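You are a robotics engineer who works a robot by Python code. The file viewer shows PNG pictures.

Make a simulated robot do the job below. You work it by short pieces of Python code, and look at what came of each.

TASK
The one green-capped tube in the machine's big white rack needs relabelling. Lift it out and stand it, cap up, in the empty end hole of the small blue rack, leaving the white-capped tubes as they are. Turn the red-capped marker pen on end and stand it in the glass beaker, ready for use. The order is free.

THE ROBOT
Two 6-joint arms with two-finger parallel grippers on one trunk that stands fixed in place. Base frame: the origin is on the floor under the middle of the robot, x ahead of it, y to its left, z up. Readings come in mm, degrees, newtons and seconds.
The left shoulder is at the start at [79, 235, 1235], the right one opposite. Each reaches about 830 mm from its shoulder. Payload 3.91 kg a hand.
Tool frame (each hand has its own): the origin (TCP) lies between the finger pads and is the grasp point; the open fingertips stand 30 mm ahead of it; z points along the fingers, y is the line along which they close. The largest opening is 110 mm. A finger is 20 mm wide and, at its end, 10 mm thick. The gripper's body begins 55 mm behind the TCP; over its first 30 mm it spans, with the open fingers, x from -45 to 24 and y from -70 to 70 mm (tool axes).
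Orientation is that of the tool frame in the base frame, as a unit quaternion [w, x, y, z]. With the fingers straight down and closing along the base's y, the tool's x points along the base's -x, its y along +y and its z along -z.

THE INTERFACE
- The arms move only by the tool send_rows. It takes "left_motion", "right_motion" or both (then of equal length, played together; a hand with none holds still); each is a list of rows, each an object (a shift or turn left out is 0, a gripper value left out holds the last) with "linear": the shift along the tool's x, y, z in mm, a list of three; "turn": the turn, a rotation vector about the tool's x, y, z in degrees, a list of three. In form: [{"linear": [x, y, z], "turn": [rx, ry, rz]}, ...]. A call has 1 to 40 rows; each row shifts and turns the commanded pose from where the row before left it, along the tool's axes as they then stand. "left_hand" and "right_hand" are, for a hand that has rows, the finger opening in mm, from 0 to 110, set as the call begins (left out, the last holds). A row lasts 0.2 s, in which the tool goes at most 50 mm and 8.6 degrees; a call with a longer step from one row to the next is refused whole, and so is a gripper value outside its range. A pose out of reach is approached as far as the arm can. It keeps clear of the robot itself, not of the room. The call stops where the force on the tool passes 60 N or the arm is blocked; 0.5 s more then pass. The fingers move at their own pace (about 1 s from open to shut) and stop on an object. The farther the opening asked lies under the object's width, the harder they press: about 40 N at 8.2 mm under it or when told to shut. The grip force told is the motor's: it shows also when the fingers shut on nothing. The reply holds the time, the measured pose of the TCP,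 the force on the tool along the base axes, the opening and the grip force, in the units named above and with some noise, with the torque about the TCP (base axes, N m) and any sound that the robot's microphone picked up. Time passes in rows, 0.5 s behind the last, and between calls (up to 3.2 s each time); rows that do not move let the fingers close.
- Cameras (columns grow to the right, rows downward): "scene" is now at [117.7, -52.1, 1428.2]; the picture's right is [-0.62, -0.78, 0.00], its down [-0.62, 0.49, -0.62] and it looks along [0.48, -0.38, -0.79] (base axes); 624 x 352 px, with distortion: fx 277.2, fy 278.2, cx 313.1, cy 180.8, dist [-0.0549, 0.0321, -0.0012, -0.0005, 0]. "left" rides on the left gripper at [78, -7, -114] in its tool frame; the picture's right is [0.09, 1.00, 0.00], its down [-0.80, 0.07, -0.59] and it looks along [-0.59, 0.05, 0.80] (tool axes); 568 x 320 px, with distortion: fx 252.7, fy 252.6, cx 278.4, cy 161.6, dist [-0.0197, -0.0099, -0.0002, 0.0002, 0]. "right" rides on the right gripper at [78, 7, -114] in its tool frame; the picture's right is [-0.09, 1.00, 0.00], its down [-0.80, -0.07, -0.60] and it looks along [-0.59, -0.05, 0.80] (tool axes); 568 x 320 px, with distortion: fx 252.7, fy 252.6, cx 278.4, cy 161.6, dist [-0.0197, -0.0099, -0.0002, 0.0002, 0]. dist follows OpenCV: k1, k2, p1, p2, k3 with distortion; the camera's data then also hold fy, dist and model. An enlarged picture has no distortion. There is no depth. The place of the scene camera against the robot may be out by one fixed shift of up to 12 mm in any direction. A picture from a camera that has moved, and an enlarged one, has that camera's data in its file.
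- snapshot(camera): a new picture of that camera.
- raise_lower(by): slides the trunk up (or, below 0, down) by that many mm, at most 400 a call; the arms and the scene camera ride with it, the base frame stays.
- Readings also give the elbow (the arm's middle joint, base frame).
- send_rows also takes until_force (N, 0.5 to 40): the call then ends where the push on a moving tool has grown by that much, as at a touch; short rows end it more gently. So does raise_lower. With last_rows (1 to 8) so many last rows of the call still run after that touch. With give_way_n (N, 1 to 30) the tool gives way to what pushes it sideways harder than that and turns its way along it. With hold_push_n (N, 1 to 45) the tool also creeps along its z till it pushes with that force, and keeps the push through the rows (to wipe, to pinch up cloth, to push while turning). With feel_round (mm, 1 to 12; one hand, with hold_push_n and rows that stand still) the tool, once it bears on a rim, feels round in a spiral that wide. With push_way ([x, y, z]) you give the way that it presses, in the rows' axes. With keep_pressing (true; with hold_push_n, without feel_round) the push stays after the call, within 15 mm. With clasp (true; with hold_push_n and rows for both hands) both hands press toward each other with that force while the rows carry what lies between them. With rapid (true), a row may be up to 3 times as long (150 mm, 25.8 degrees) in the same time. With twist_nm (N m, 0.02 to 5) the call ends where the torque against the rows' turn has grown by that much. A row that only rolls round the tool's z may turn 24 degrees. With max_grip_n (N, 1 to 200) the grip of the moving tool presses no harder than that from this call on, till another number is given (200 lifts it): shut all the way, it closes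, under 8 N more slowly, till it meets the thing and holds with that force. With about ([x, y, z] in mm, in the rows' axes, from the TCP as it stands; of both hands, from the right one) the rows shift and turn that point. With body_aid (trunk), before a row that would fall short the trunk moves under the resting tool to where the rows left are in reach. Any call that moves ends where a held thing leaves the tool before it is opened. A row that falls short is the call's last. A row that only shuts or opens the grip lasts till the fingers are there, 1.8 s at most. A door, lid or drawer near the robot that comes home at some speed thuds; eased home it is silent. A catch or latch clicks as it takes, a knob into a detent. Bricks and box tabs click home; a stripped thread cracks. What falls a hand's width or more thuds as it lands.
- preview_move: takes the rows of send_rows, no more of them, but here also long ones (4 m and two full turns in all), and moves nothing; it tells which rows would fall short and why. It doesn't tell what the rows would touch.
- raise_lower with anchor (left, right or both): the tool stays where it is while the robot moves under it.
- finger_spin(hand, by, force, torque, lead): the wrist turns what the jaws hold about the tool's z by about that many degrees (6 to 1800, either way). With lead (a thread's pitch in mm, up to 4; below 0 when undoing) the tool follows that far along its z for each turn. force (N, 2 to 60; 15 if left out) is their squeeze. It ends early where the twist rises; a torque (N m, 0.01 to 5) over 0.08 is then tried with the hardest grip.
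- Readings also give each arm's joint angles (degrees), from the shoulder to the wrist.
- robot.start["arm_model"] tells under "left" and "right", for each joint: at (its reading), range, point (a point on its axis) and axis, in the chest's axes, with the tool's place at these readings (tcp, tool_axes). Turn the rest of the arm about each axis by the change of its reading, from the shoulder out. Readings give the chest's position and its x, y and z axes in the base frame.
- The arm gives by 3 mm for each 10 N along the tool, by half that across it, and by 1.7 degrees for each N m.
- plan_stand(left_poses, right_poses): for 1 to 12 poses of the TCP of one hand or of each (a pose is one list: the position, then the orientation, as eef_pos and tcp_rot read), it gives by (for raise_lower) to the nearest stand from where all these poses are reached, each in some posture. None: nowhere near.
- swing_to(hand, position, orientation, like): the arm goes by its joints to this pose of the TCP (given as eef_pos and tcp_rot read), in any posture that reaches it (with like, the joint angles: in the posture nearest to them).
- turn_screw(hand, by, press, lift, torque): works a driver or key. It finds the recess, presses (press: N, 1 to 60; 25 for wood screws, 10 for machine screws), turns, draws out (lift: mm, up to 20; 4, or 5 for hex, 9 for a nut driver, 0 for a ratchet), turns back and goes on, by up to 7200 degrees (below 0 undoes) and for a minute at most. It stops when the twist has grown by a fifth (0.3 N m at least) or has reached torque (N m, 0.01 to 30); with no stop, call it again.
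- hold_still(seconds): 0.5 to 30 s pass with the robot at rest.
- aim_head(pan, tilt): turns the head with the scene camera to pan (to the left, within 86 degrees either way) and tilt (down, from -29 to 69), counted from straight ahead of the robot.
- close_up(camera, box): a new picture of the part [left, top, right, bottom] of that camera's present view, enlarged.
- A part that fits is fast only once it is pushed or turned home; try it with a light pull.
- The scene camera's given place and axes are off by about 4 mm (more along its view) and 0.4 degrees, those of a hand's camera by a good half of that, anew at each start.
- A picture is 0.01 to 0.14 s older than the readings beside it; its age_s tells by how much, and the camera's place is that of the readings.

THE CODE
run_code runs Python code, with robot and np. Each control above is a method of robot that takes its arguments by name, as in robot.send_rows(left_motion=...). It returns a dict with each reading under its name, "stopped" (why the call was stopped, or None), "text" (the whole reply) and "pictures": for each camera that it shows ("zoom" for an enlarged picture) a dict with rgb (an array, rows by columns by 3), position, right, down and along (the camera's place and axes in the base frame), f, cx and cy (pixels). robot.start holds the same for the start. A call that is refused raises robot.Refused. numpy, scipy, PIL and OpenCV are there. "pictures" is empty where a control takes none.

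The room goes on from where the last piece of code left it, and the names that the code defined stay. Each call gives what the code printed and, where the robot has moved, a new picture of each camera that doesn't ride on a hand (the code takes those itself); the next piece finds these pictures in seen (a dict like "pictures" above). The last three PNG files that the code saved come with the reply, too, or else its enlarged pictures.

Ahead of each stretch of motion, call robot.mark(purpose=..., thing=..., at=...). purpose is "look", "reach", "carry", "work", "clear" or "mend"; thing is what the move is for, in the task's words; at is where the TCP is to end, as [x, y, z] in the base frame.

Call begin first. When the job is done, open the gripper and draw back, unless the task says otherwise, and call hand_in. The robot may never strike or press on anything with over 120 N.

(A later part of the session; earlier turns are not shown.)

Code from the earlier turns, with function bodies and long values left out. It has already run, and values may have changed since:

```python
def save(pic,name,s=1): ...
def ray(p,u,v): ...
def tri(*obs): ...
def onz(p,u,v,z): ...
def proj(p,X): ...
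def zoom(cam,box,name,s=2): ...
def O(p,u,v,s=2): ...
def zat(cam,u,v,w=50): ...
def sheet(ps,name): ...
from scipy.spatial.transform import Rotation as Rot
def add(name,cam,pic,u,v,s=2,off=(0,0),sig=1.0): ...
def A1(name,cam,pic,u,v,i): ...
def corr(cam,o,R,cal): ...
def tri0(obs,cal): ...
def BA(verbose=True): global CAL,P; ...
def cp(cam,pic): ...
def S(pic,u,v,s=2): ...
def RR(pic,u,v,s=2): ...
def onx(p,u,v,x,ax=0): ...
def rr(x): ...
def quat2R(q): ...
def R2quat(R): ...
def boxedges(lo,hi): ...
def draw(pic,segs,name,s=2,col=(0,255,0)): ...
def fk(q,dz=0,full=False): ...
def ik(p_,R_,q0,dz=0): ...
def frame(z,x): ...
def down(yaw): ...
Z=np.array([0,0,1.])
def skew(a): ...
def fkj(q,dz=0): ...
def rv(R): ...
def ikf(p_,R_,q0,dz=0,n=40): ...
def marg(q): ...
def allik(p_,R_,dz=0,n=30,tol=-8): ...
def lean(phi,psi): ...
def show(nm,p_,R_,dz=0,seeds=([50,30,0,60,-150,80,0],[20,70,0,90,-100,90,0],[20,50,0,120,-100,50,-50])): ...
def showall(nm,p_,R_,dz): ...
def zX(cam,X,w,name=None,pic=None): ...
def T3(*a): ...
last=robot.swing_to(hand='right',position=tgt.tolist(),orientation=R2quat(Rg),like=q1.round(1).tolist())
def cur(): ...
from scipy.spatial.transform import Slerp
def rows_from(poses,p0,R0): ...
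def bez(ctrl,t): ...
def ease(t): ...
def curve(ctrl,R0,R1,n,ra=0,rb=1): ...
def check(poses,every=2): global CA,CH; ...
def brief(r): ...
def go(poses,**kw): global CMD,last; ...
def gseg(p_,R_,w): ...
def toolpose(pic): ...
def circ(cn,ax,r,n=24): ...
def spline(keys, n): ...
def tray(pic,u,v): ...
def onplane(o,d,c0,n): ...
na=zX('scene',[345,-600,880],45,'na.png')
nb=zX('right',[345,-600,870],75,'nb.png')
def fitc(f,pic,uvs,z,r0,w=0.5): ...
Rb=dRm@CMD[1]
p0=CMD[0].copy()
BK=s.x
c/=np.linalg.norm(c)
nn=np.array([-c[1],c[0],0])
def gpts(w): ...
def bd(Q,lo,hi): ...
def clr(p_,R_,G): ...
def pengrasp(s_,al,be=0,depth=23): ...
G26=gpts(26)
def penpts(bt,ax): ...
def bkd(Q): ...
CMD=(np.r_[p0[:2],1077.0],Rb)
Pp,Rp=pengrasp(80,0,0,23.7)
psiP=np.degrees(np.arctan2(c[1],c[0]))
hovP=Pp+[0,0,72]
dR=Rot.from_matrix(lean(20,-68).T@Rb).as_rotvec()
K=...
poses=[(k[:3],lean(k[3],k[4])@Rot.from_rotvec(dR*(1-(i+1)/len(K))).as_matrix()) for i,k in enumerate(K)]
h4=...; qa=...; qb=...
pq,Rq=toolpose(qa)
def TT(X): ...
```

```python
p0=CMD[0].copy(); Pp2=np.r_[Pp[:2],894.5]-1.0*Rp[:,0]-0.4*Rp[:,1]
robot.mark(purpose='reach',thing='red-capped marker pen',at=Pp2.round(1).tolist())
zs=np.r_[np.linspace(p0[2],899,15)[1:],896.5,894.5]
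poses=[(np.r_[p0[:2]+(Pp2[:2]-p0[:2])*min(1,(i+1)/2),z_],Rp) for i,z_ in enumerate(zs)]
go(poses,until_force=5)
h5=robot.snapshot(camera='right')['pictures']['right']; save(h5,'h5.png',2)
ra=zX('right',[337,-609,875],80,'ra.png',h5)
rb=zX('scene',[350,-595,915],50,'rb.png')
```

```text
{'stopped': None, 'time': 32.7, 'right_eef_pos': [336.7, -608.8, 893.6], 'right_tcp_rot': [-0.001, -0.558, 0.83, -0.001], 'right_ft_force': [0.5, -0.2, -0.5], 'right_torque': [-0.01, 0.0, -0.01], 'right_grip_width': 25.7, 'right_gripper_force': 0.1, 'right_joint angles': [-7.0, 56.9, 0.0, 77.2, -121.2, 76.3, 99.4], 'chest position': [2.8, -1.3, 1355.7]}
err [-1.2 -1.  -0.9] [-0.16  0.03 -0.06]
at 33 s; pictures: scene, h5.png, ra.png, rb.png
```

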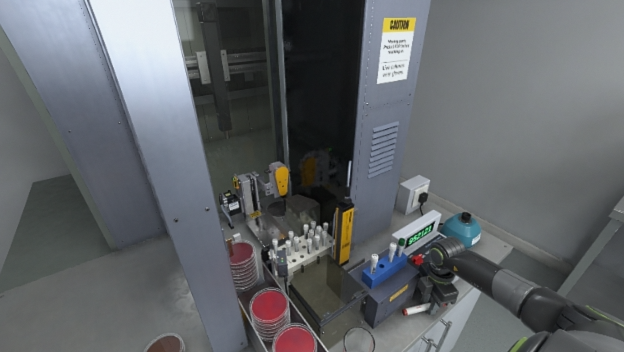

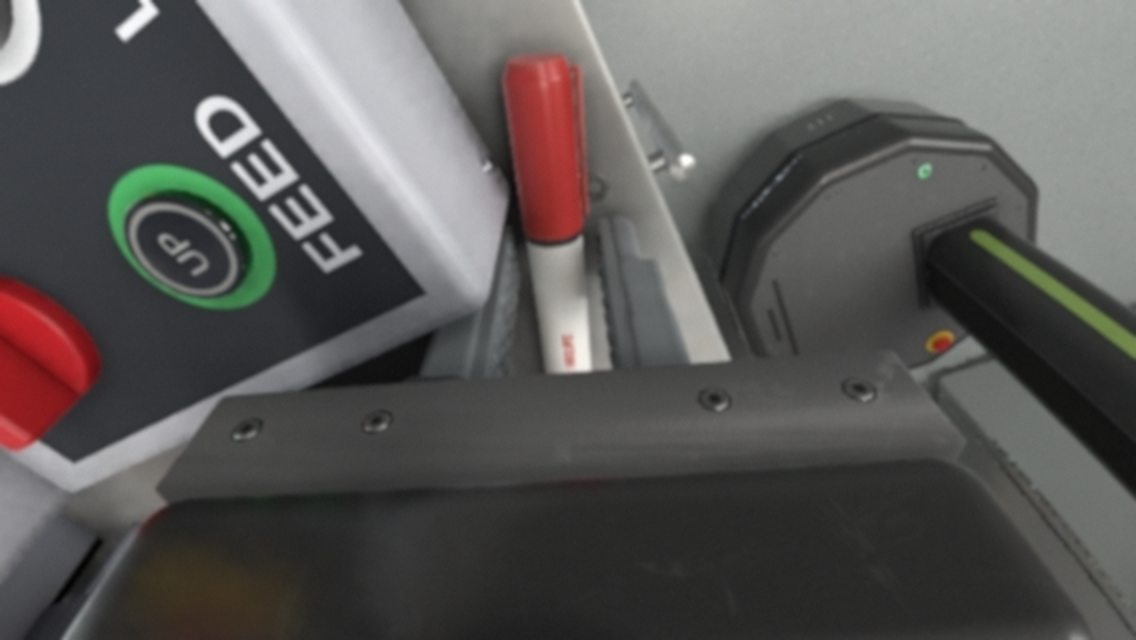

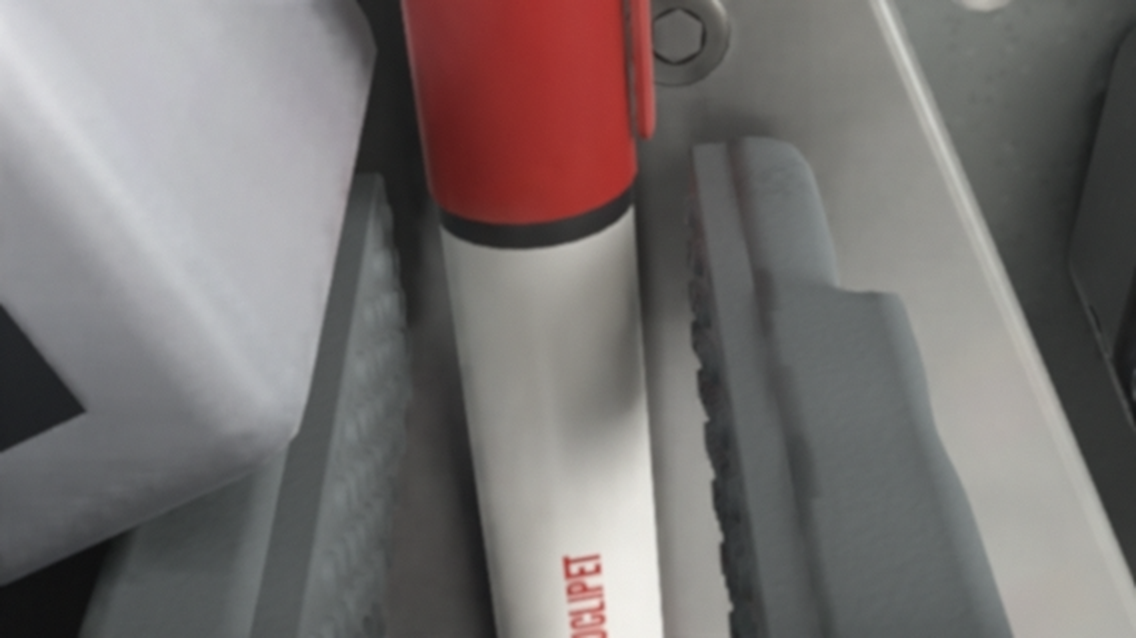

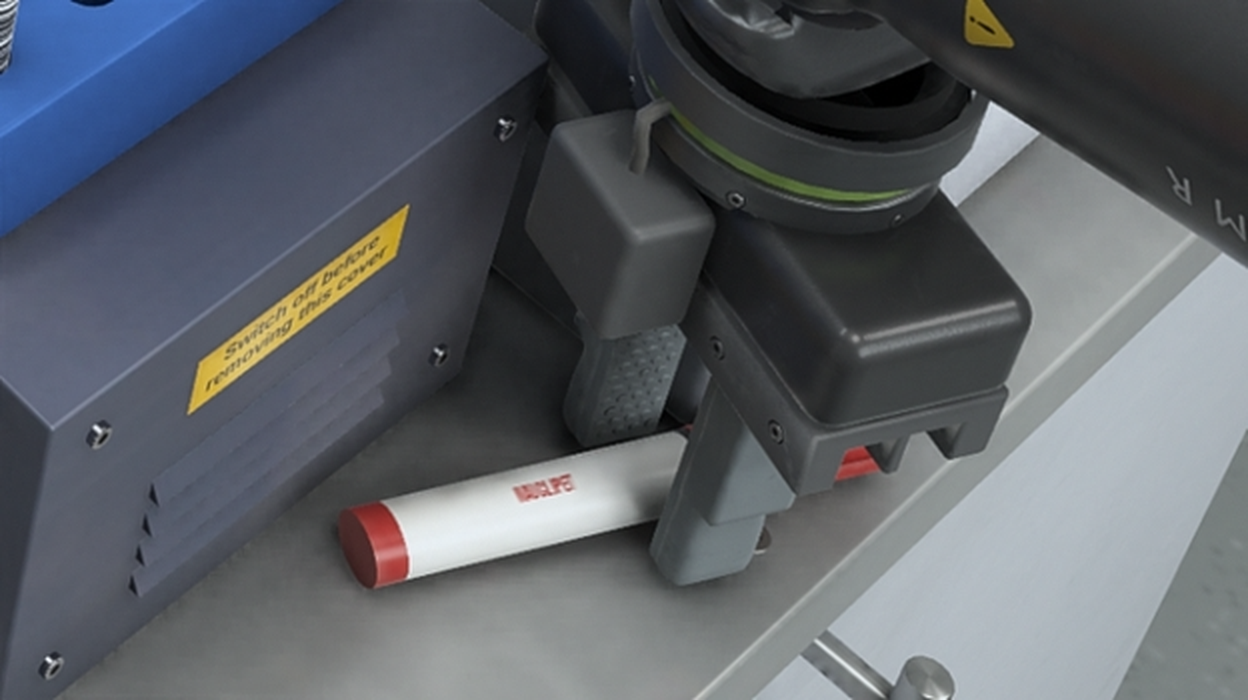

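```python
robot.mark(purpose='reach',thing='red-capped marker pen',at=CMD[0].round(1).tolist())
go([(CMD[0].copy(),Rp)],right_hand=0,max_grip_n=25)
h6=robot.snapshot(camera='right')['pictures']['right']; save(h6,'h6.png',2)
pg,Rgp=toolpose(h6)
tP=np.array([-79.5,-0.5,23.0])  # pen's butt in the tool frame
GPEN=np.vstack([gpts(17),penpts(tP,np.array([1.,0,0]))])
psiB=55; hB=np.array([np.cos(np.radians(psiB)),np.sin(np.radians(psiB)),0])
Rk0=lean(80,psiB)
Pk0=np.r_[BK[:2],978]-3*hB-Rk0@tP; print(Pk0)
lift=CMD[0]+[0,0,95]-10*nn
qA,_=ikf(lift,Rp,last['right_joint angles']); qB,e=ikf(Pk0,Rk0,[-30,55,0,105,-35,50,-105]); print(qA.round(0),qB.round(0),e)
for t in np.linspace(0,1,11):
    a,b,_,Jp=fkj(qA+(qB-qA)*t); d=clr(a,b,GPEN); k=min(d,key=d.get)
    print(a.round(0),'z',b[:,2].round(2),'x',b[:,0].round(2),k,d[k],'beaker',bkd(a+GPEN@b.T).round(0))
```

```text
{'stopped': None, 'time': 34.0, 'right_eef_pos': [336.5, -609.0, 892.8], 'right_tcp_rot': [-0.001, -0.558, 0.83, 0.001], 'right_ft_force': [0.5, -0.7, 0.5], 'right_torque': [-0.01, 0.01, 0.02], 'right_grip_width': 15.7, 'right_gripper_force': 24.0, 'right_joint angles': [-6.9, 57.0, 0.0, 77.0, -121.0, 76.5, 99.2], 'chest position': [2.9, -1.3, 1355.7]}
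err [-1.4 -1.2 -1.7] [ 0.03  0.16 -0.06]
[ 343.26987672 -348.70593817 1060.28612445]
[ -15.   73.    0.   91. -107.   76.  109.] [ -30.   59.    0.  108.  -32.   45. -106.] 0.003687812370240345
[ 329. -604.  989.] z [-0.  0. -1.] x [-0.38 -0.93 -0.  ] box 19.4 beaker 153.0
[ 329. -565.  980.] z [ 0.05  0.15 -0.99] x [-0.03 -0.99 -0.15] panel 21.1 beaker 108.0
[ 330. -527.  975.] z [ 0.09  0.3  -0.95] x [ 0.32 -0.91 -0.26] box 26.9 beaker 77.0
[ 331. -492.  976.] z [ 0.14  0.43 -0.89] x [ 0.62 -0.74 -0.26] box 9.7 beaker 65.0
[ 331. -459.  981.] z [ 0.19  0.55 -0.81] x [ 0.84 -0.52 -0.16] box -2.3 beaker 53.0
[ 333. -430.  990.] z [ 0.25  0.65 -0.72] x [ 0.95 -0.32  0.04] box -2.5 beaker 32.0
[ 334. -405. 1002.] z [ 0.31  0.73 -0.61] x [ 0.94 -0.15  0.29] guard 12.6 beaker 22.0
[ 336. -384. 1016.] z [ 0.37  0.78 -0.5 ] x [ 0.83 -0.04  0.55] guard 34.7 beaker 17.0
[ 338. -368. 1031.] z [ 0.43  0.82 -0.38] x [0.63 0.03 0.78] guard 45.9 beaker 7.0
[ 341. -356. 1046.] z [ 0.5   0.82 -0.28] x [0.37 0.08 0.92] guard 51.4 beaker 9.0
[ 343. -349. 1060.] z [ 0.56  0.81 -0.17] x [0.1  0.14 0.98] guard 51.8 beaker 30.0
at 34 s; pictures: scene, h6.png
```

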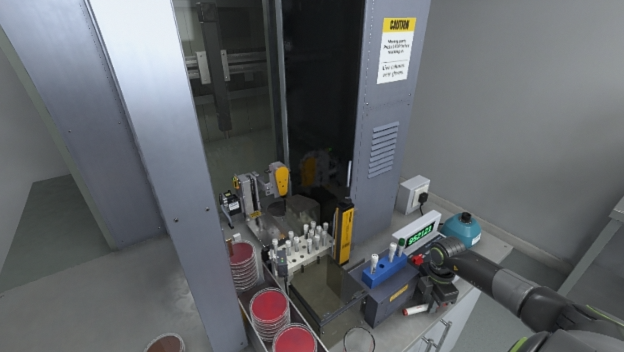

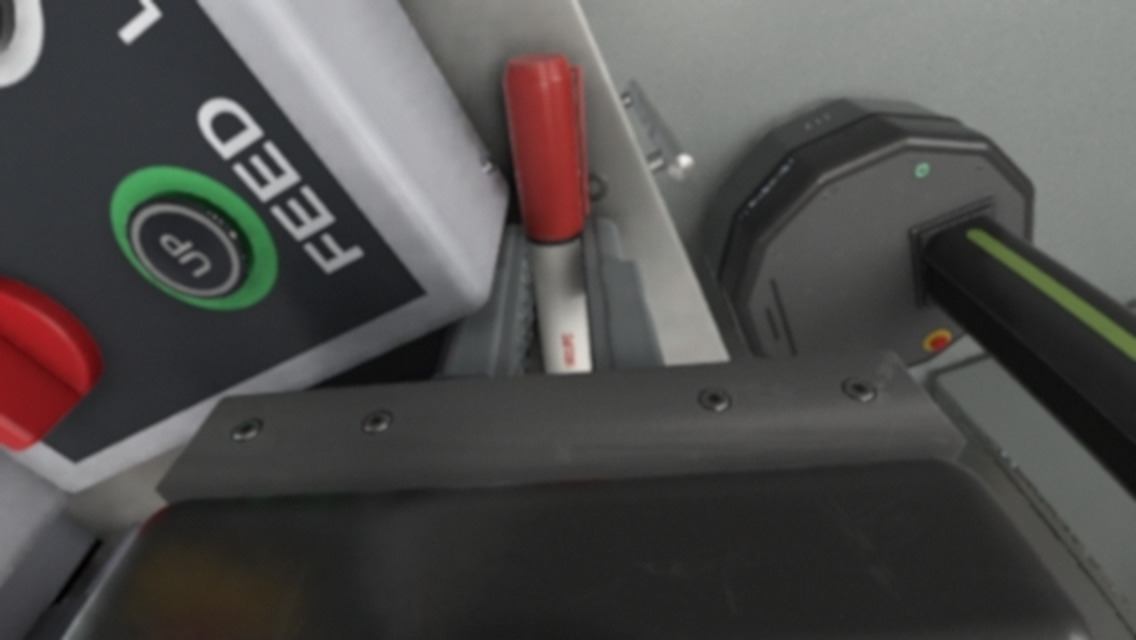

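```python
ts=np.linspace(0,1,21); Rl=[fkj(qA+(qB-qA)*t)[1] for t in ts]; Rl[0]=Rp; Rl[-1]=Rk0
slp=Slerp(ts,Rot.from_matrix(Rl))
Wt=400.
K=spline([[*CMD[0],0],[329,-604,940,0],[316,-592,997,0.06*Wt],[304,-552,1035,.25*Wt],[303,-495,1055,.5*Wt],[315,-425,1068,.75*Wt],[335,-368,1068,.93*Wt],[*Pk0,Wt]],31)
poses=[(k[:3],slp(min(1,max(0,k[3]/Wt))).as_matrix()) for k in K]
check(poses,2)
for p_,R_ in poses:
    d=clr(p_,R_,GPEN); d['beaker']=round(bkd(p_+GPEN@R_.T),1); k=min(d,key=d.get); print(k,d[k],end='; ')
rows=rows_from(poses,*CMD); print(max(np.linalg.norm(r_['turn']) for r_ in rows),[round(np.linalg.norm(r_['linear'])) for r_ in rows])
print(robot.preview_move(right_motion=rows)['text'])
```

```text
[ 336. -607.  902.] [  -7.   58.   78. -120.   77.  100.] 0.0 marg 38 elbow [  66. -532. 1168.]
[ 328. -603.  947.] [ -12.   65.   86. -114.   77.  105.] 0.0 marg 38 elbow [  51. -554. 1211.]
[ 318. -595.  990.] [ -19.   76.   92. -100.   71.   98.] 0.0 marg 44 elbow [  40. -574. 1272.]
[ 311. -582. 1012.] [-25.  83.  94. -86.  64.  83.] 0.0 marg 41 elbow [  38. -582. 1319.]
[ 306. -565. 1027.] [-32.  89.  95. -71.  57.  60.] 0.0 marg 34 elbow [  41. -585. 1357.]
[ 304. -547. 1038.] [-37.  93.  95. -56.  52.  35.] 0.0 marg 29 elbow [  45. -584. 1379.]
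[ 303. -529. 1045.] [-39.  94.  95. -45.  51.  11.] 0.0 marg 27 elbow [  46. -584. 1385.]
[ 303. -510. 1051.] [-41.  93.  95. -36.  52. -11.] 0.0 marg 25 elbow [  41. -584. 1383.]
[ 303. -490. 1056.] [-41.  92.  97. -29.  52. -30.] 0.0 marg 25 elbow [  34. -583. 1376.]
[ 306. -469. 1062.] [-41.  89.  98. -25.  52. -46.] 0.0 marg 25 elbow [  24. -582. 1362.]
[ 310. -446. 1066.] [-39.  85. 100. -23.  52. -61.] 0.0 marg 27 elbow [  13. -580. 1343.]
[ 315. -424. 1068.] [-37.  80. 103. -23.  51. -73.] 0.0 marg 29 elbow [  -1. -576. 1316.]
[ 323. -400. 1068.] [-35.  74. 105. -24.  49. -84.] 0.0 marg 31 elbow [ -13. -567. 1284.]
[ 332. -376. 1068.] [-33.  68. 107. -27.  47. -93.] 0.0 marg 33 elbow [ -23. -555. 1249.]
[ 340. -356. 1064.] [ -31.   62.  108.  -30.   46. -103.] 0.0 marg 35 elbow [ -32. -537. 1213.]
[ 343. -349. 1060.] [ -30.   58.  108.  -32.   45. -106.] 0.0 marg 36 elbow [ -35. -528. 1197.]
box 2.2; box 2.3; panel 12.2; panel 22.3; panel 38.5; panel 46.6; panel 50.8; panel 55.2; box 55.5; box 50.6; box 47.3; box 45.6; box 45.6; box 47.6; box 51.6; box 57.5; blue 63.7; tubes 65.8; tubes 64.2; tubes 63.6; tubes 65.7; tubes 71.4; beaker 75.8; beaker 61.6; beaker 46.8; beaker 33.7; beaker 26.3; beaker 27.1; beaker 27.5; beaker 29.2; beaker 30.4; 9.065520889612467 [8, 20, 26, 25, 20, 14, 13, 12, 11, 11, 10, 10, 10, 10, 10, 10, 10, 11, 11, 11, 12, 12, 12, 12, 13, 13, 13, 12, 10, 7, 2]
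every row is in reach
at 34 s; pictures: scene
```

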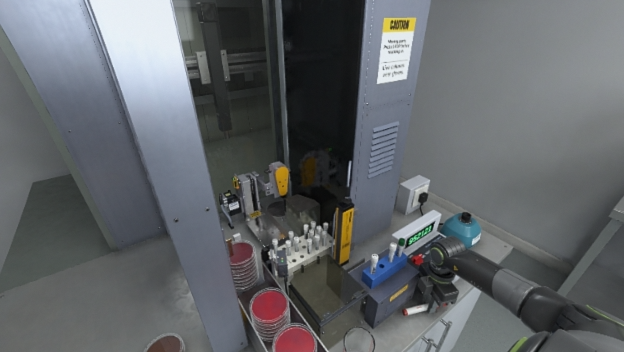

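```python
k1=CMD[0]+[0,0,40]-14*nn+1.5*c
K=spline([[*CMD[0],0],[*k1,0],[313,-592,997,0.06*Wt],[304,-552,1035,.25*Wt],[303,-495,1055,.5*Wt],[315,-425,1068,.75*Wt],[335,-368,1068,.93*Wt],[*Pk0,Wt]],34)
poses=[(k[:3],slp(min(1,max(0,k[3]/Wt))).as_matrix()) for k in K]
a0=CMD[0]; a2=poses[1][0]
poses=[(a0+(a2-a0)*f,Rp) for f in (0.08,0.27,0.58)]+poses[1:]
rows=rows_from(poses,*CMD); print(len(rows),max(np.linalg.norm(r_['turn']) for r_ in rows),[round(np.linalg.norm(r_['linear'])) for r_ in rows])
for p_,R_ in poses[:7]:
    d=clr(p_,R_,GPEN); print(d['box'],d['panel'],end='; ')
robot.mark(purpose='carry',thing='red-capped marker pen',at=Pk0.round(1).tolist())
go(poses)
h7=robot.snapshot(camera='right')['pictures']['right']; save(h7,'h7.png',2)
sb=zoom('scene',[290,262,450,352],'sb.png')
```

```text
36 8.320730376595554 [2, 5, 8, 10, 24, 24, 20, 15, 12, 11, 11, 10, 10, 9, 9, 9, 9, 9, 9, 9, 10, 10, 10, 10, 10, 11, 11, 11, 11, 12, 12, 11, 11, 10, 6, 2]
2.3 2.5; 2.5 4.1; 3.0 6.8; 3.4 7.7; 19.8 12.8; 32.6 19.2; 41.5 35.2; {'stopped': None, 'time': 41.7, 'right_eef_pos': [344.5, -348.9, 1059.3], 'right_tcp_rot': [-0.298, 0.679, 0.355, 0.57], 'right_ft_force': [0.0, -0.5, -0.3], 'right_torque': [-0.04, 0.0, -0.01], 'right_grip_width': 15.7, 'right_gripper_force': 24.2, 'right_joint angles': [-29.6, 58.5, 0.0, 108.4, -32.0, 45.6, -106.4], 'chest position': [2.7, -0.7, 1355.7]}
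err [ 1.2 -0.2 -1. ] [ 0.02 -0.01  0.2 ]
at 42 s; pictures: scene, h7.png, sb.png
```

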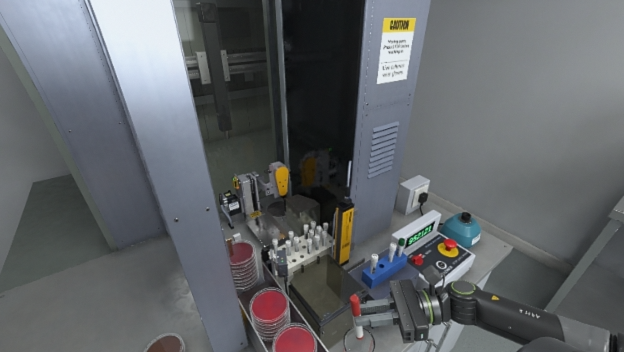

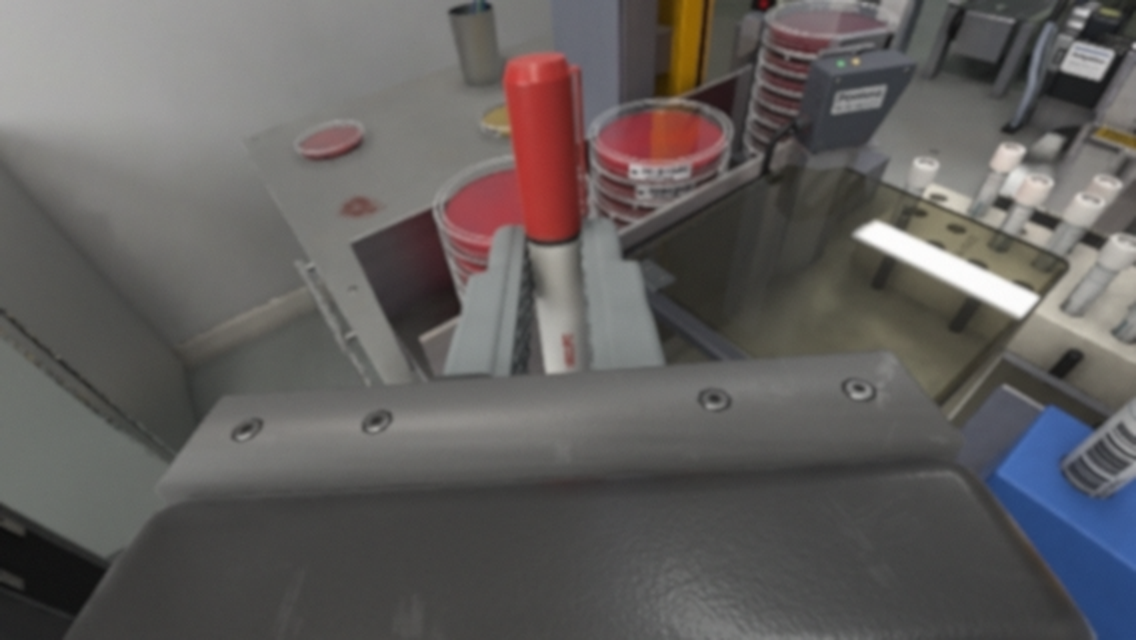

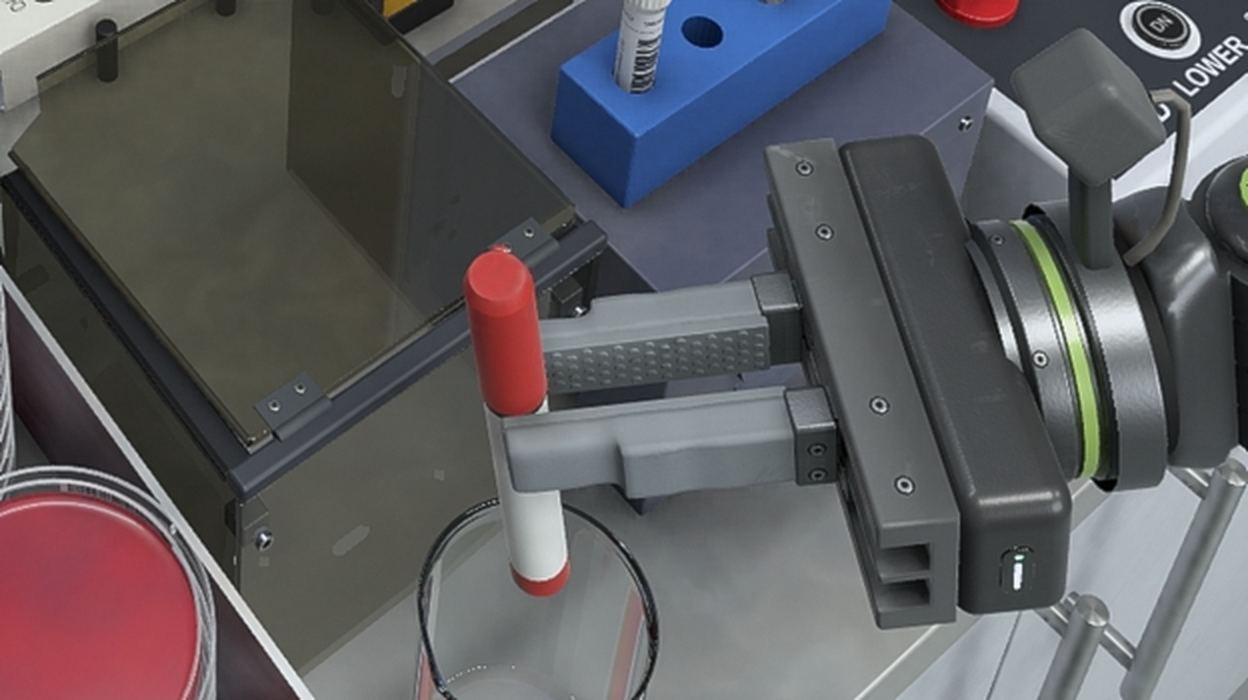

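```python
p7,R7=toolpose(h7)
ex=np.array([1.,0,0])
sg=circ(BK[:3],Z,BK[3])+circ(p7+R7@tP,R7@ex,8)+circ(p7+R7@(tP+136*ex),R7@ex,8)+gseg(p7,R7,16)[:24]
draw(cp('scene',sb),sg,'sb.png')
G28=gpts(28); PP=penpts(tP,ex); tG=np.array([0,-0.5,23.])
for ga in (10,15,18,20,24):
    R_=lean(90-ga,psiB); Q0=(np.vstack([G28,PP])-tG)@R_.T; low=((PP-tG)@R_.T)[:,2].min(); res=[]
    for x0 in range(4,22,2):
        for z_ in np.arange(985,925,-.5):
            if bkd(Q0+np.r_[BK[:2],z_]+x0*hB)<3: break
        res.append((x0,float(z_+.5),float(round(z_+.5+low-866,1))))
    print(ga,res)
```

```text
10 [(4, 968.5, 22.8), (6, 968.5, 22.8), (8, 968.0, 22.3), (10, 967.5, 21.8), (12, 970.0, 24.3), (14, 972.0, 26.3), (16, 973.0, 27.3), (18, 973.5, 27.8), (20, 973.5, 27.8)]
15 [(4, 966.0, 21.1), (6, 966.0, 21.1), (8, 966.0, 21.1), (10, 965.5, 20.6), (12, 966.5, 21.6), (14, 971.5, 26.6), (16, 973.0, 28.1), (18, 973.5, 28.6), (20, 973.5, 28.6)]
18 [(4, 965.0, 20.9), (6, 965.0, 20.9), (8, 965.0, 20.9), (10, 964.5, 20.4), (12, 965.5, 21.4), (14, 971.0, 26.9), (16, 973.0, 28.9), (18, 973.5, 29.4), (20, 974.0, 29.9)]
20 [(4, 985.5, 42.0), (6, 964.0, 20.5), (8, 964.0, 20.5), (10, 963.5, 20.0), (12, 965.0, 21.5), (14, 970.5, 27.0), (16, 972.5, 29.0), (18, 973.5, 30.0), (20, 974.0, 30.5)]
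24 [(4, 985.5, 43.5), (6, 985.5, 43.5), (8, 985.5, 43.5), (10, 985.5, 43.5), (12, 964.5, 22.5), (14, 968.5, 26.5), (16, 972.5, 30.5), (18, 973.5, 31.5), (20, 974.0, 32.0)]
at 42 s; pictures: sb.png
```

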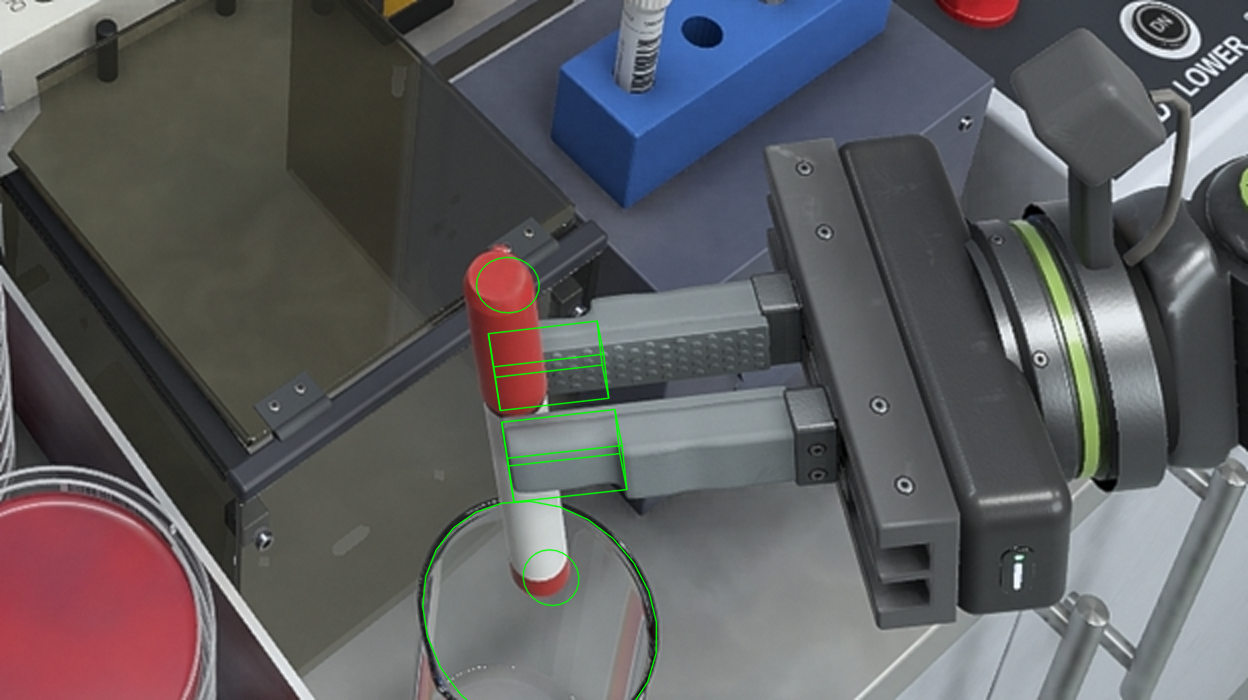

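```python
tP=np.array([-79.5,-0.5,25.3])
Rk=lean(74,psiB); Pk=np.r_[BK[:2],965.5]+9*hB-Rk@tG; print(Pk)
n=19; f=np.cumsum(np.r_[0.6,np.ones(n-3),0.7,0.4]); f/=f[-1]
sl=Slerp([0,1],Rot.from_matrix([CMD[1],Rk]))
poses=[(CMD[0]+(Pk-CMD[0])*t,sl(t).as_matrix()) for t in f]
GPEN=np.vstack([gpts(17),penpts(tP,ex)])
print([round(bkd(p_+GPEN@R_.T),1) for p_,R_ in poses],clr(Pk,Rk,GPEN)); check(poses,9)
t=robot.preview_move(right_motion=rows_from(poses,*CMD))['text']; print(t)
if t.startswith('every row'):
    robot.mark(purpose='carry',thing='red-capped marker pen',at=Pk.round(1).tolist())
    go(poses,until_force=4)
    h8=robot.snapshot(camera='right')['pictures']['right']; save(h8,'h8.png',2)
    sc=zoom('scene',[305,285,425,352],'sc.png')
```

```text
[ 342.54517963 -349.74091287  971.83965918]
[np.float64(29.6), np.float64(26.6), np.float64(24.0), np.float64(22.3), np.float64(21.5), np.float64(20.9), np.float64(20.4), np.float64(19.8), np.float64(19.2), np.float64(18.7), np.float64(18.1), np.float64(17.6), np.float64(17.0), np.float64(16.5), np.float64(15.1), np.float64(11.8), np.float64(9.9), np.float64(7.1), np.float64(5.3)] {'panel': np.float64(144.4), 'box': np.float64(31.3), 'blue': np.float64(68.2), 'tubes': np.float64(79.8), 'guard': np.float64(34.2), 'chute': np.float64(36.2), 'dishes': np.float64(54.9), 'switch': np.float64(204.7), 'estop': np.float64(271.6), 'table': np.float64(23.2)}
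[ 343. -349. 1057.] [ -29.   58.  108.  -33.   46. -106.] 0.0 marg 36 elbow [ -35. -526. 1194.]
[ 343. -349. 1012.] [ -27.   51.  102.  -44.   50. -102.] 0.0 marg 39 elbow [ -36. -502. 1157.]
[ 343. -350.  972.] [ -24.   46.   97.  -51.   53. -102.] 0.0 marg 42 elbow [ -32. -481. 1131.]
every row is in reach
{'stopped': None, 'time': 45.7, 'right_eef_pos': [342.9, -350.2, 973.4], 'right_tcp_rot': [-0.28, 0.707, 0.368, 0.535], 'right_ft_force': [0.3, -0.5, -0.3], 'right_torque': [0.02, 0.0, 0.04], 'right_grip_width': 15.7, 'right_gripper_force': 24.3, 'right_joint angles': [-24.7, 45.9, 0.0, 97.4, -50.7, 53.2, -101.8], 'chest position': [2.7, -0.5, 1355.7]}
err [ 0.4 -0.5  1.6] [ 0.31 -0.07  0.09]
at 46 s; pictures: scene, h8.png, sc.png
```

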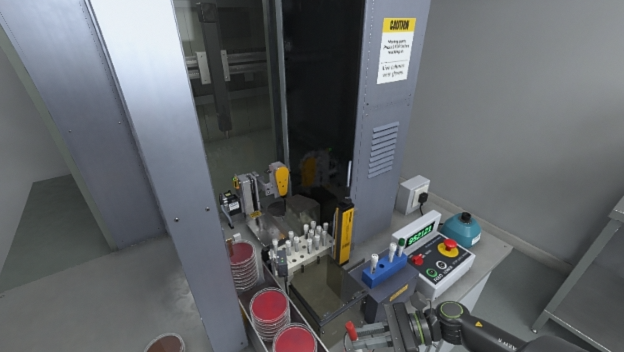

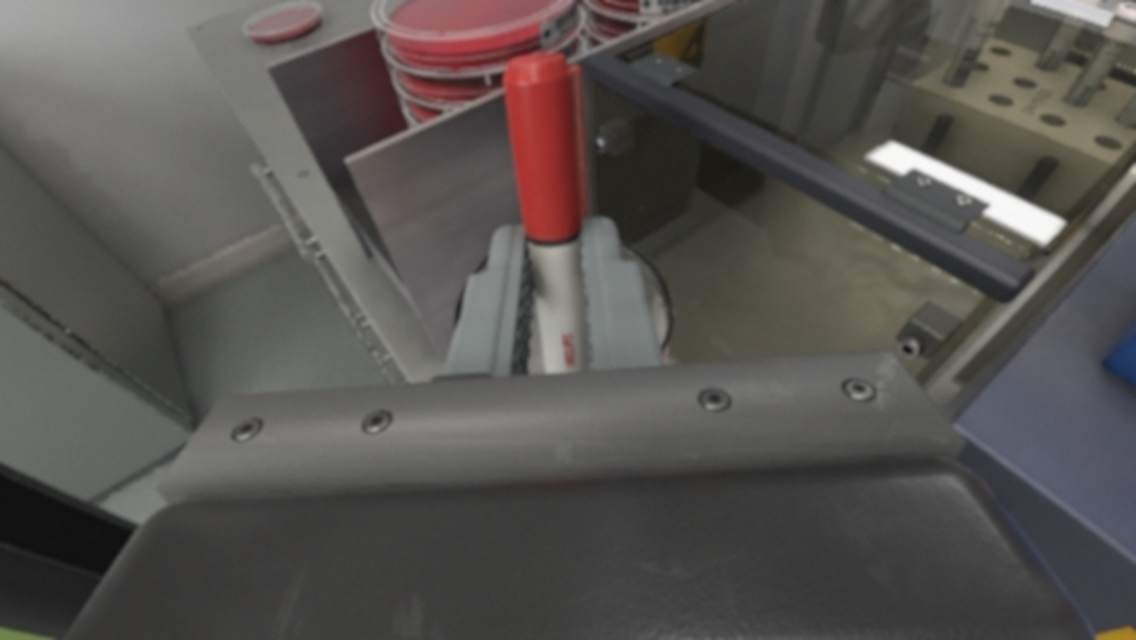

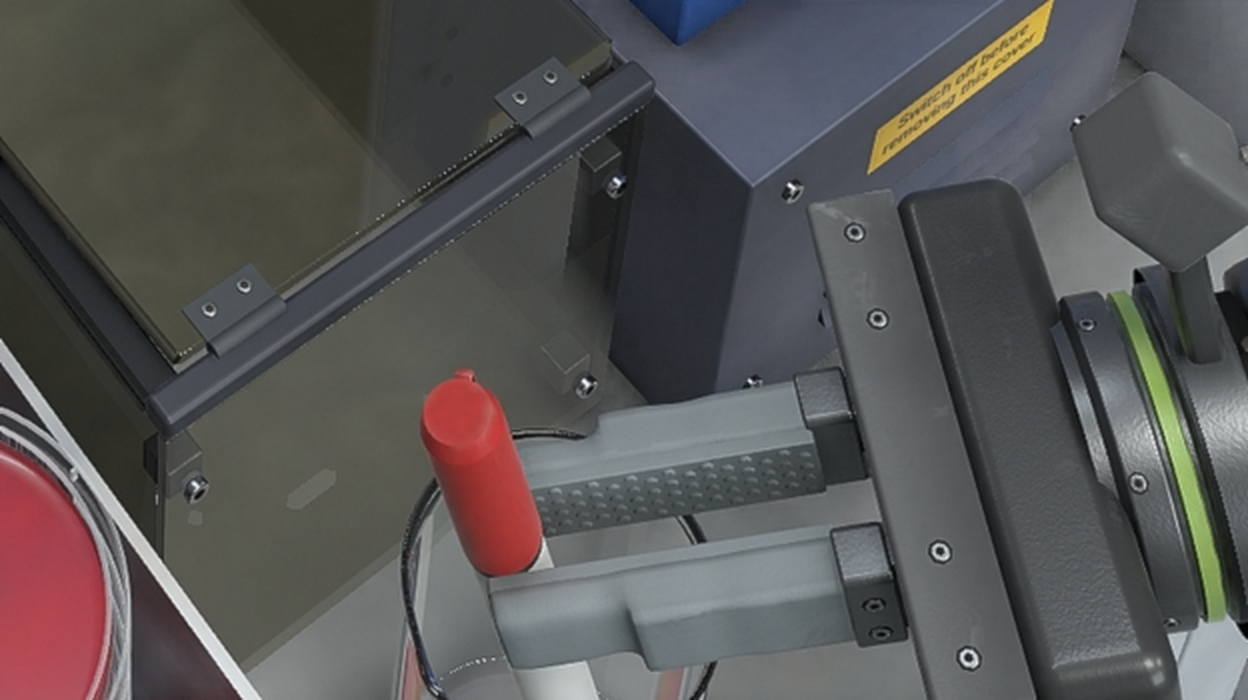

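```python
robot.mark(purpose='clear',thing='red-capped marker pen',at=Pk.round(1).tolist())
go([(CMD[0].copy(),Rk)],right_hand=28)
print(last['text'][-250:])
h9=robot.snapshot(camera='right')['pictures']['right']; save(h9,'h9.png',2)
sc=zoom('scene',[305,285,425,352],'sc.png')
```

```text
{'stopped': None, 'time': 46.5, 'right_eef_pos': [343.2, -349.9, 973.0], 'right_tcp_rot': [-0.279, 0.709, 0.367, 0.534], 'right_ft_force': [0.2, 0.8, 0.5], 'right_torque': [-0.02, 0.0, 0.01], 'right_grip_width': 27.7, 'right_gripper_force': 0.1, 'right_joint angles': [-24.6, 45.8, 0.0, 97.3, -50.8, 53.2, -101.7], 'chest position': [2.6, -0.5, 1355.7]}
err [ 0.7 -0.2  1.2] [ 0.19  0.13 -0.11]
ght joints allow a turn about the tool's z of: [270.0, -70.0]
trunk travel left (down, up): [-850.0, 90.0]
chest position: [2.6, -0.5, 1355.7]
chest axes: [[1.0, 0.0, -0.0016], [0.0, 1.0, 0.0005], [0.0016, -0.0005, 1.0]]
head pan, tilt: [-36.0, 31.0]
at 47 s; pictures: scene, h9.png, sc.png
```

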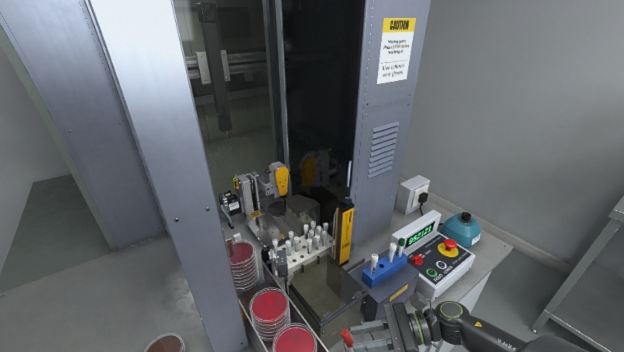

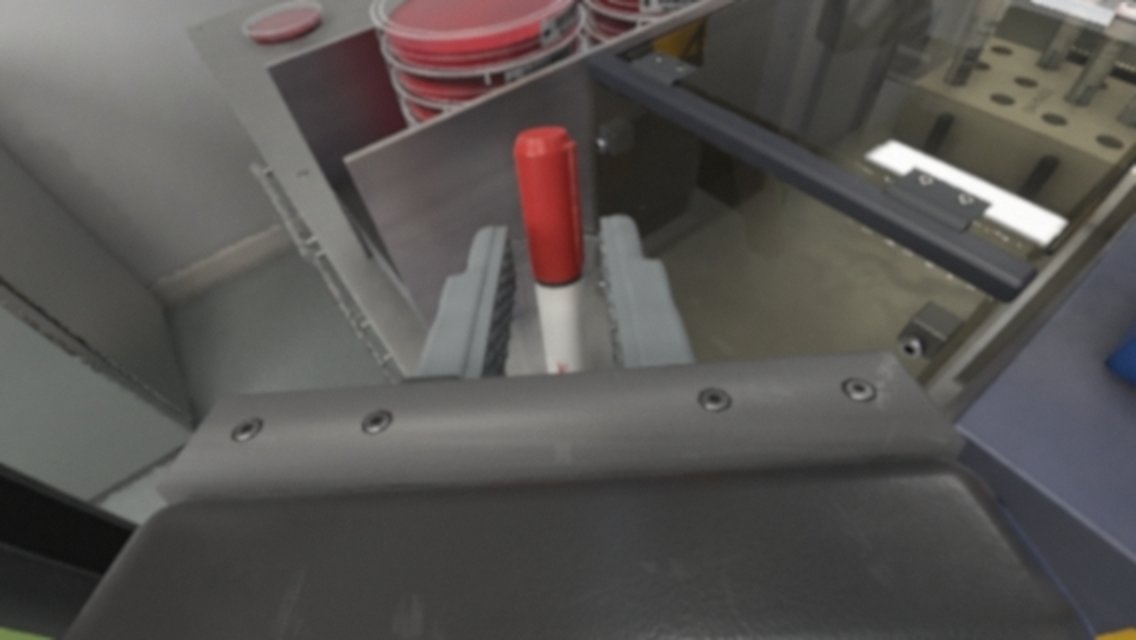

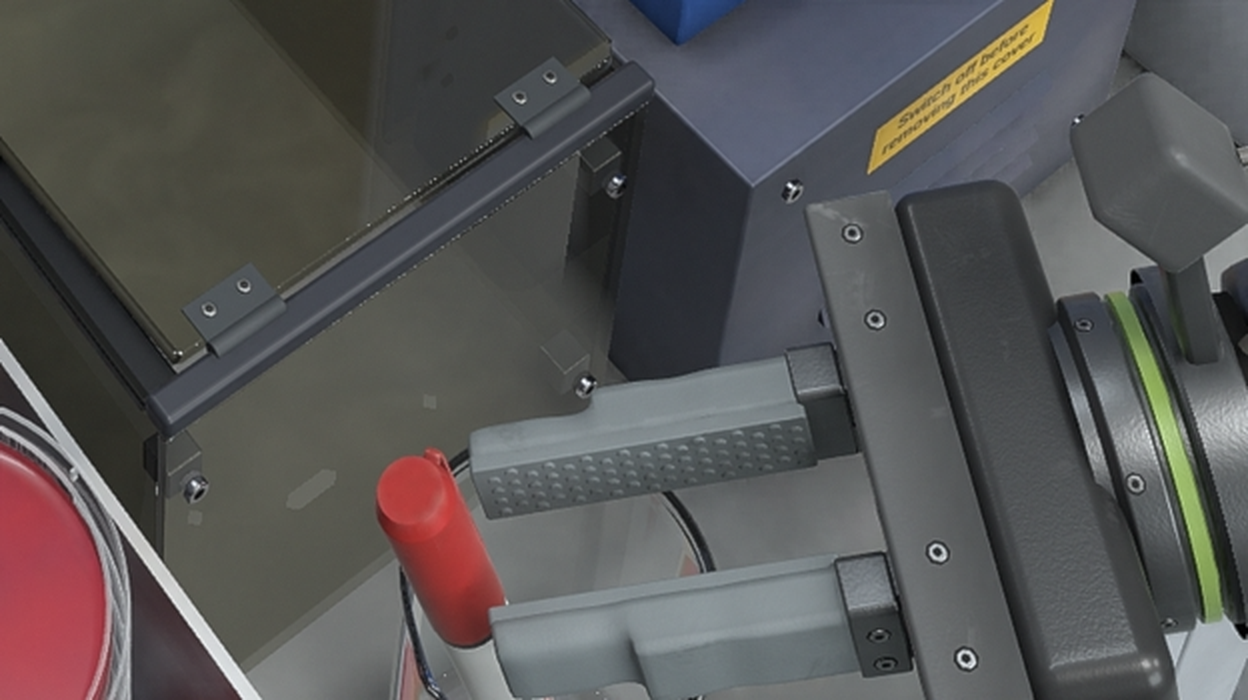

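```python
a0=CMD[0].copy(); a1=a0-14*hB+[0,0,24]; a2=a0-85*hB+[0,0,90]
pa=curve([a0,a0+[0,0,12],a1],Rk,Rk,3); pb=curve([a1,a2],Rk,Rk,6); check(pa+pb,4)
t=robot.preview_move(right_motion=rows_from(pa+pb,*CMD))['text']; print(t)
G110=gpts(110); print([min(clr(p_,R_,G110).values()) for p_,R_ in pb])
if t.startswith('every row'):
    robot.mark(purpose='clear',thing='red-capped marker pen',at=a2.round(1).tolist())
    go(pa); go(pb,right_hand=110)
    h10=robot.snapshot(camera='right')['pictures']['right']; save(h10,'h10.png',2)
    fa=zoom('scene',[255,205,485,352],'fa.png')
    fb_=zX('right',[355,-332,935],110,'fb.png',h10)
```

```text
[ 342. -350.  978.] [ -25.   47.   98.  -50.   53. -101.] 0.0 marg 41 elbow [ -33. -485. 1136.]
[ 324. -376. 1012.] [ -31.   56.  101.  -38.   50. -107.] 0.0 marg 35 elbow [ -43. -520. 1189.]
[ 294. -419. 1062.] [ -43.   74.  103.  -10.   50. -126.] 0.0 marg 23 elbow [ -36. -562. 1298.]
every row is in reach
[np.float64(7.7), np.float64(17.0), np.float64(31.4), np.float64(49.2), np.float64(63.1), np.float64(68.6)]
{'stopped': None, 'time': 47.6, 'right_eef_pos': [333.6, -362.9, 995.4], 'right_tcp_rot': [-0.281, 0.707, 0.368, 0.534], 'right_ft_force': [-0.1, 0.0, -0.2], 'right_torque': [0.0, 0.0, 0.0], 'right_grip_width': 27.7, 'right_gripper_force': 0.1, 'right_joint angles': [-27.7, 51.5, 0.0, 100.2, -44.4, 51.1, -103.6], 'chest position': [2.6, -0.7, 1355.7]}
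err [-0.9 -1.7 -0.4] [0.35 0.06 0.18]
{'stopped': None, 'time': 49.1, 'right_eef_pos': [294.2, -419.9, 1060.2], 'right_tcp_rot': [-0.279, 0.71, 0.367, 0.533], 'right_ft_force': [-0.6, 1.8, 0.5], 'right_torque': [-0.04, -0.01, -0.03], 'right_grip_width': 110.1, 'right_gripper_force': 0.0, 'right_joint angles': [-43.4, 74.6, 0.0, 103.0, -9.8, 50.3, -126.4], 'chest position': [2.5, -0.9, 1355.6]}
err [ 0.4 -0.5 -1.6] [ 0.11  0.27 -0.12]
at 49 s; pictures: scene, h10.png, fa.png, fb.png
```

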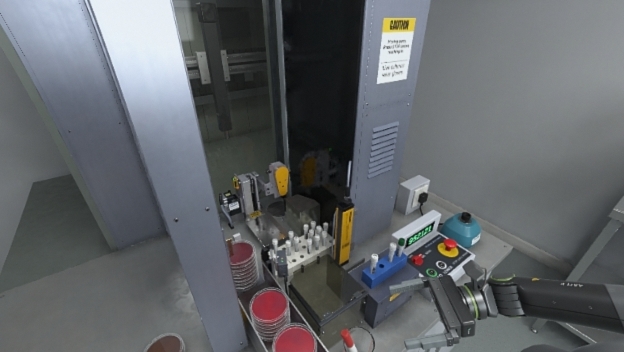

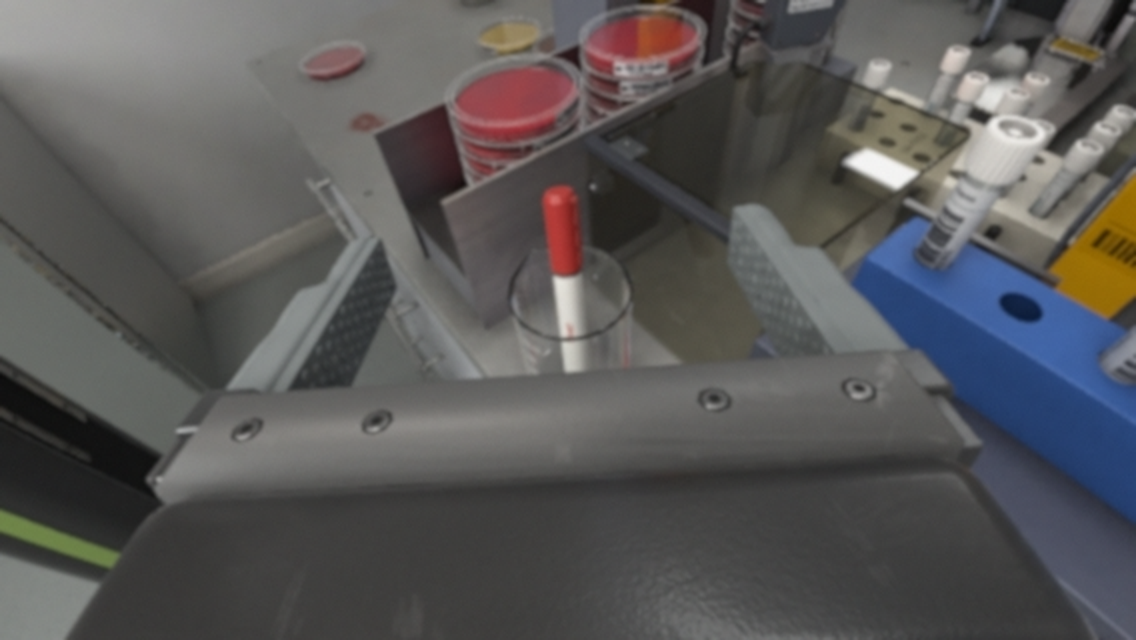

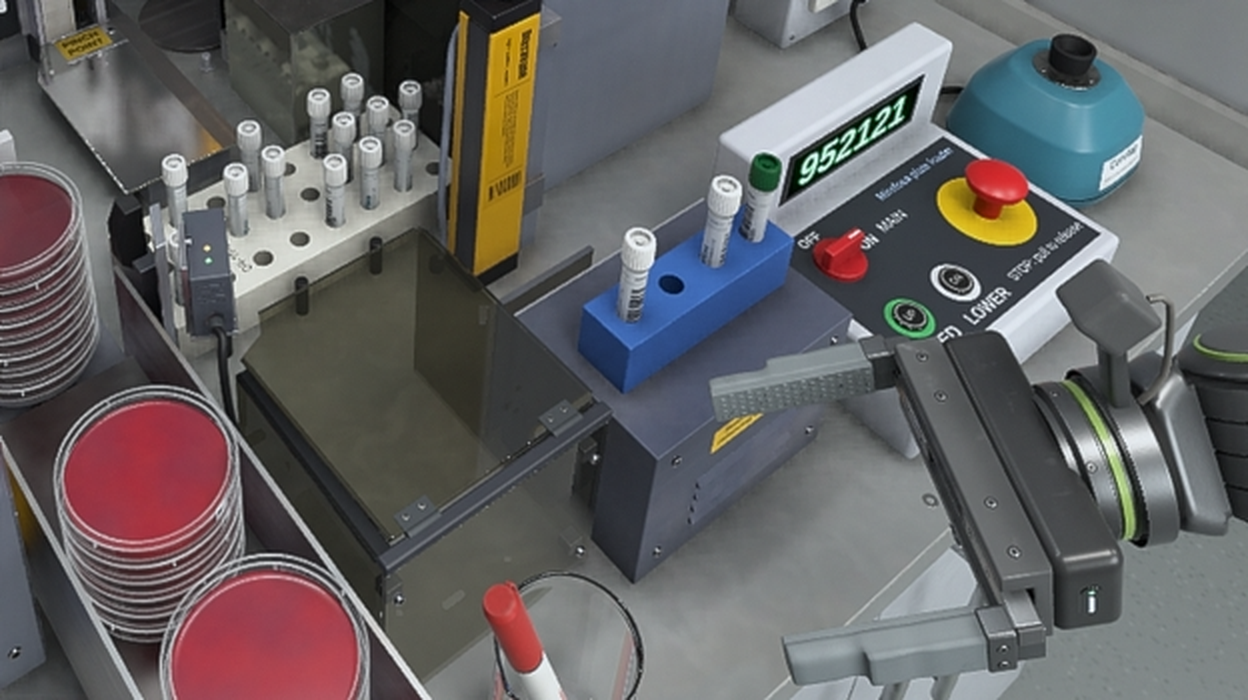

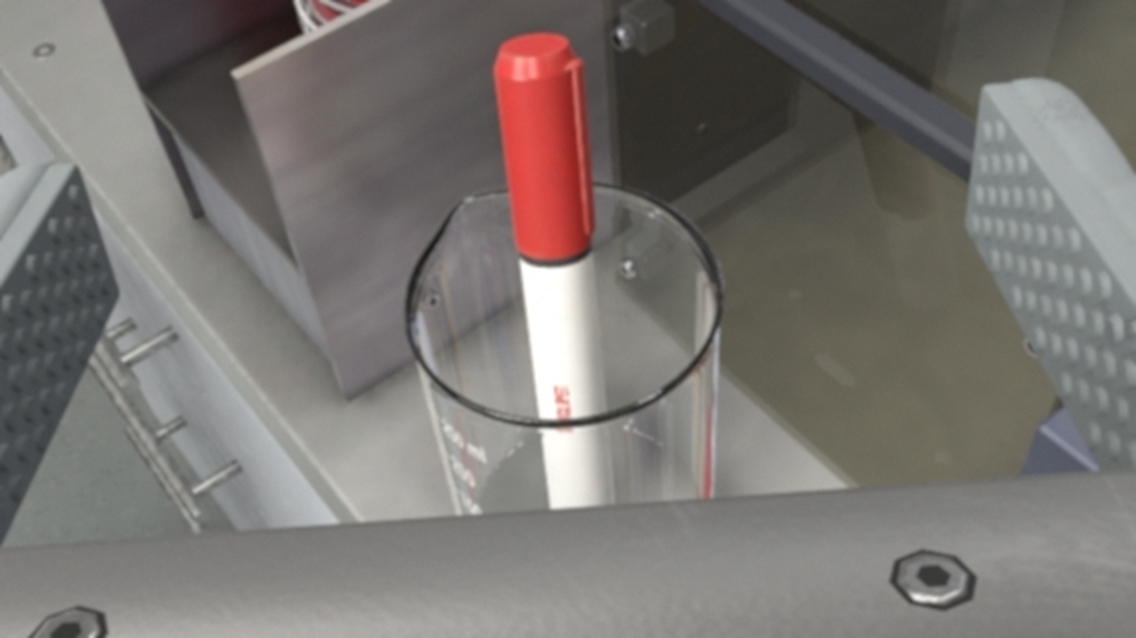

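```python
top,e=tri(RR(fb_,535,44),S(fa,500,600)); ring,e2=tri(RR(fb_,553,243),S(fa,529,659)); print(top,e,ring,e2)
ax=(top-ring)/np.linalg.norm(top-ring); print('lean',np.degrees(np.arccos(ax[2])).round(1),'butt',(top-136*ax).round(0),'beaker',BK.round(0))
print('green top',onx(*S(fa,767,163),-568,1),'white top',onx(*S(fa,726,186),-534,1))
```

```text
[ 369.3 -309.4  995.4] [0.7, 0.7] [ 359.3 -321.8  949.9] [0.4, 0.4]
lean 19.3 butt [ 341. -344.  867.] beaker [ 350. -339.  957.   34.]
green top [ 442.9 -568.  1069.3] white top [ 443.7 -534.  1069.9]
at 49 s; pictures: none, as the robot has not moved
```

Request:
hand_in()

```text
Handed in.
```

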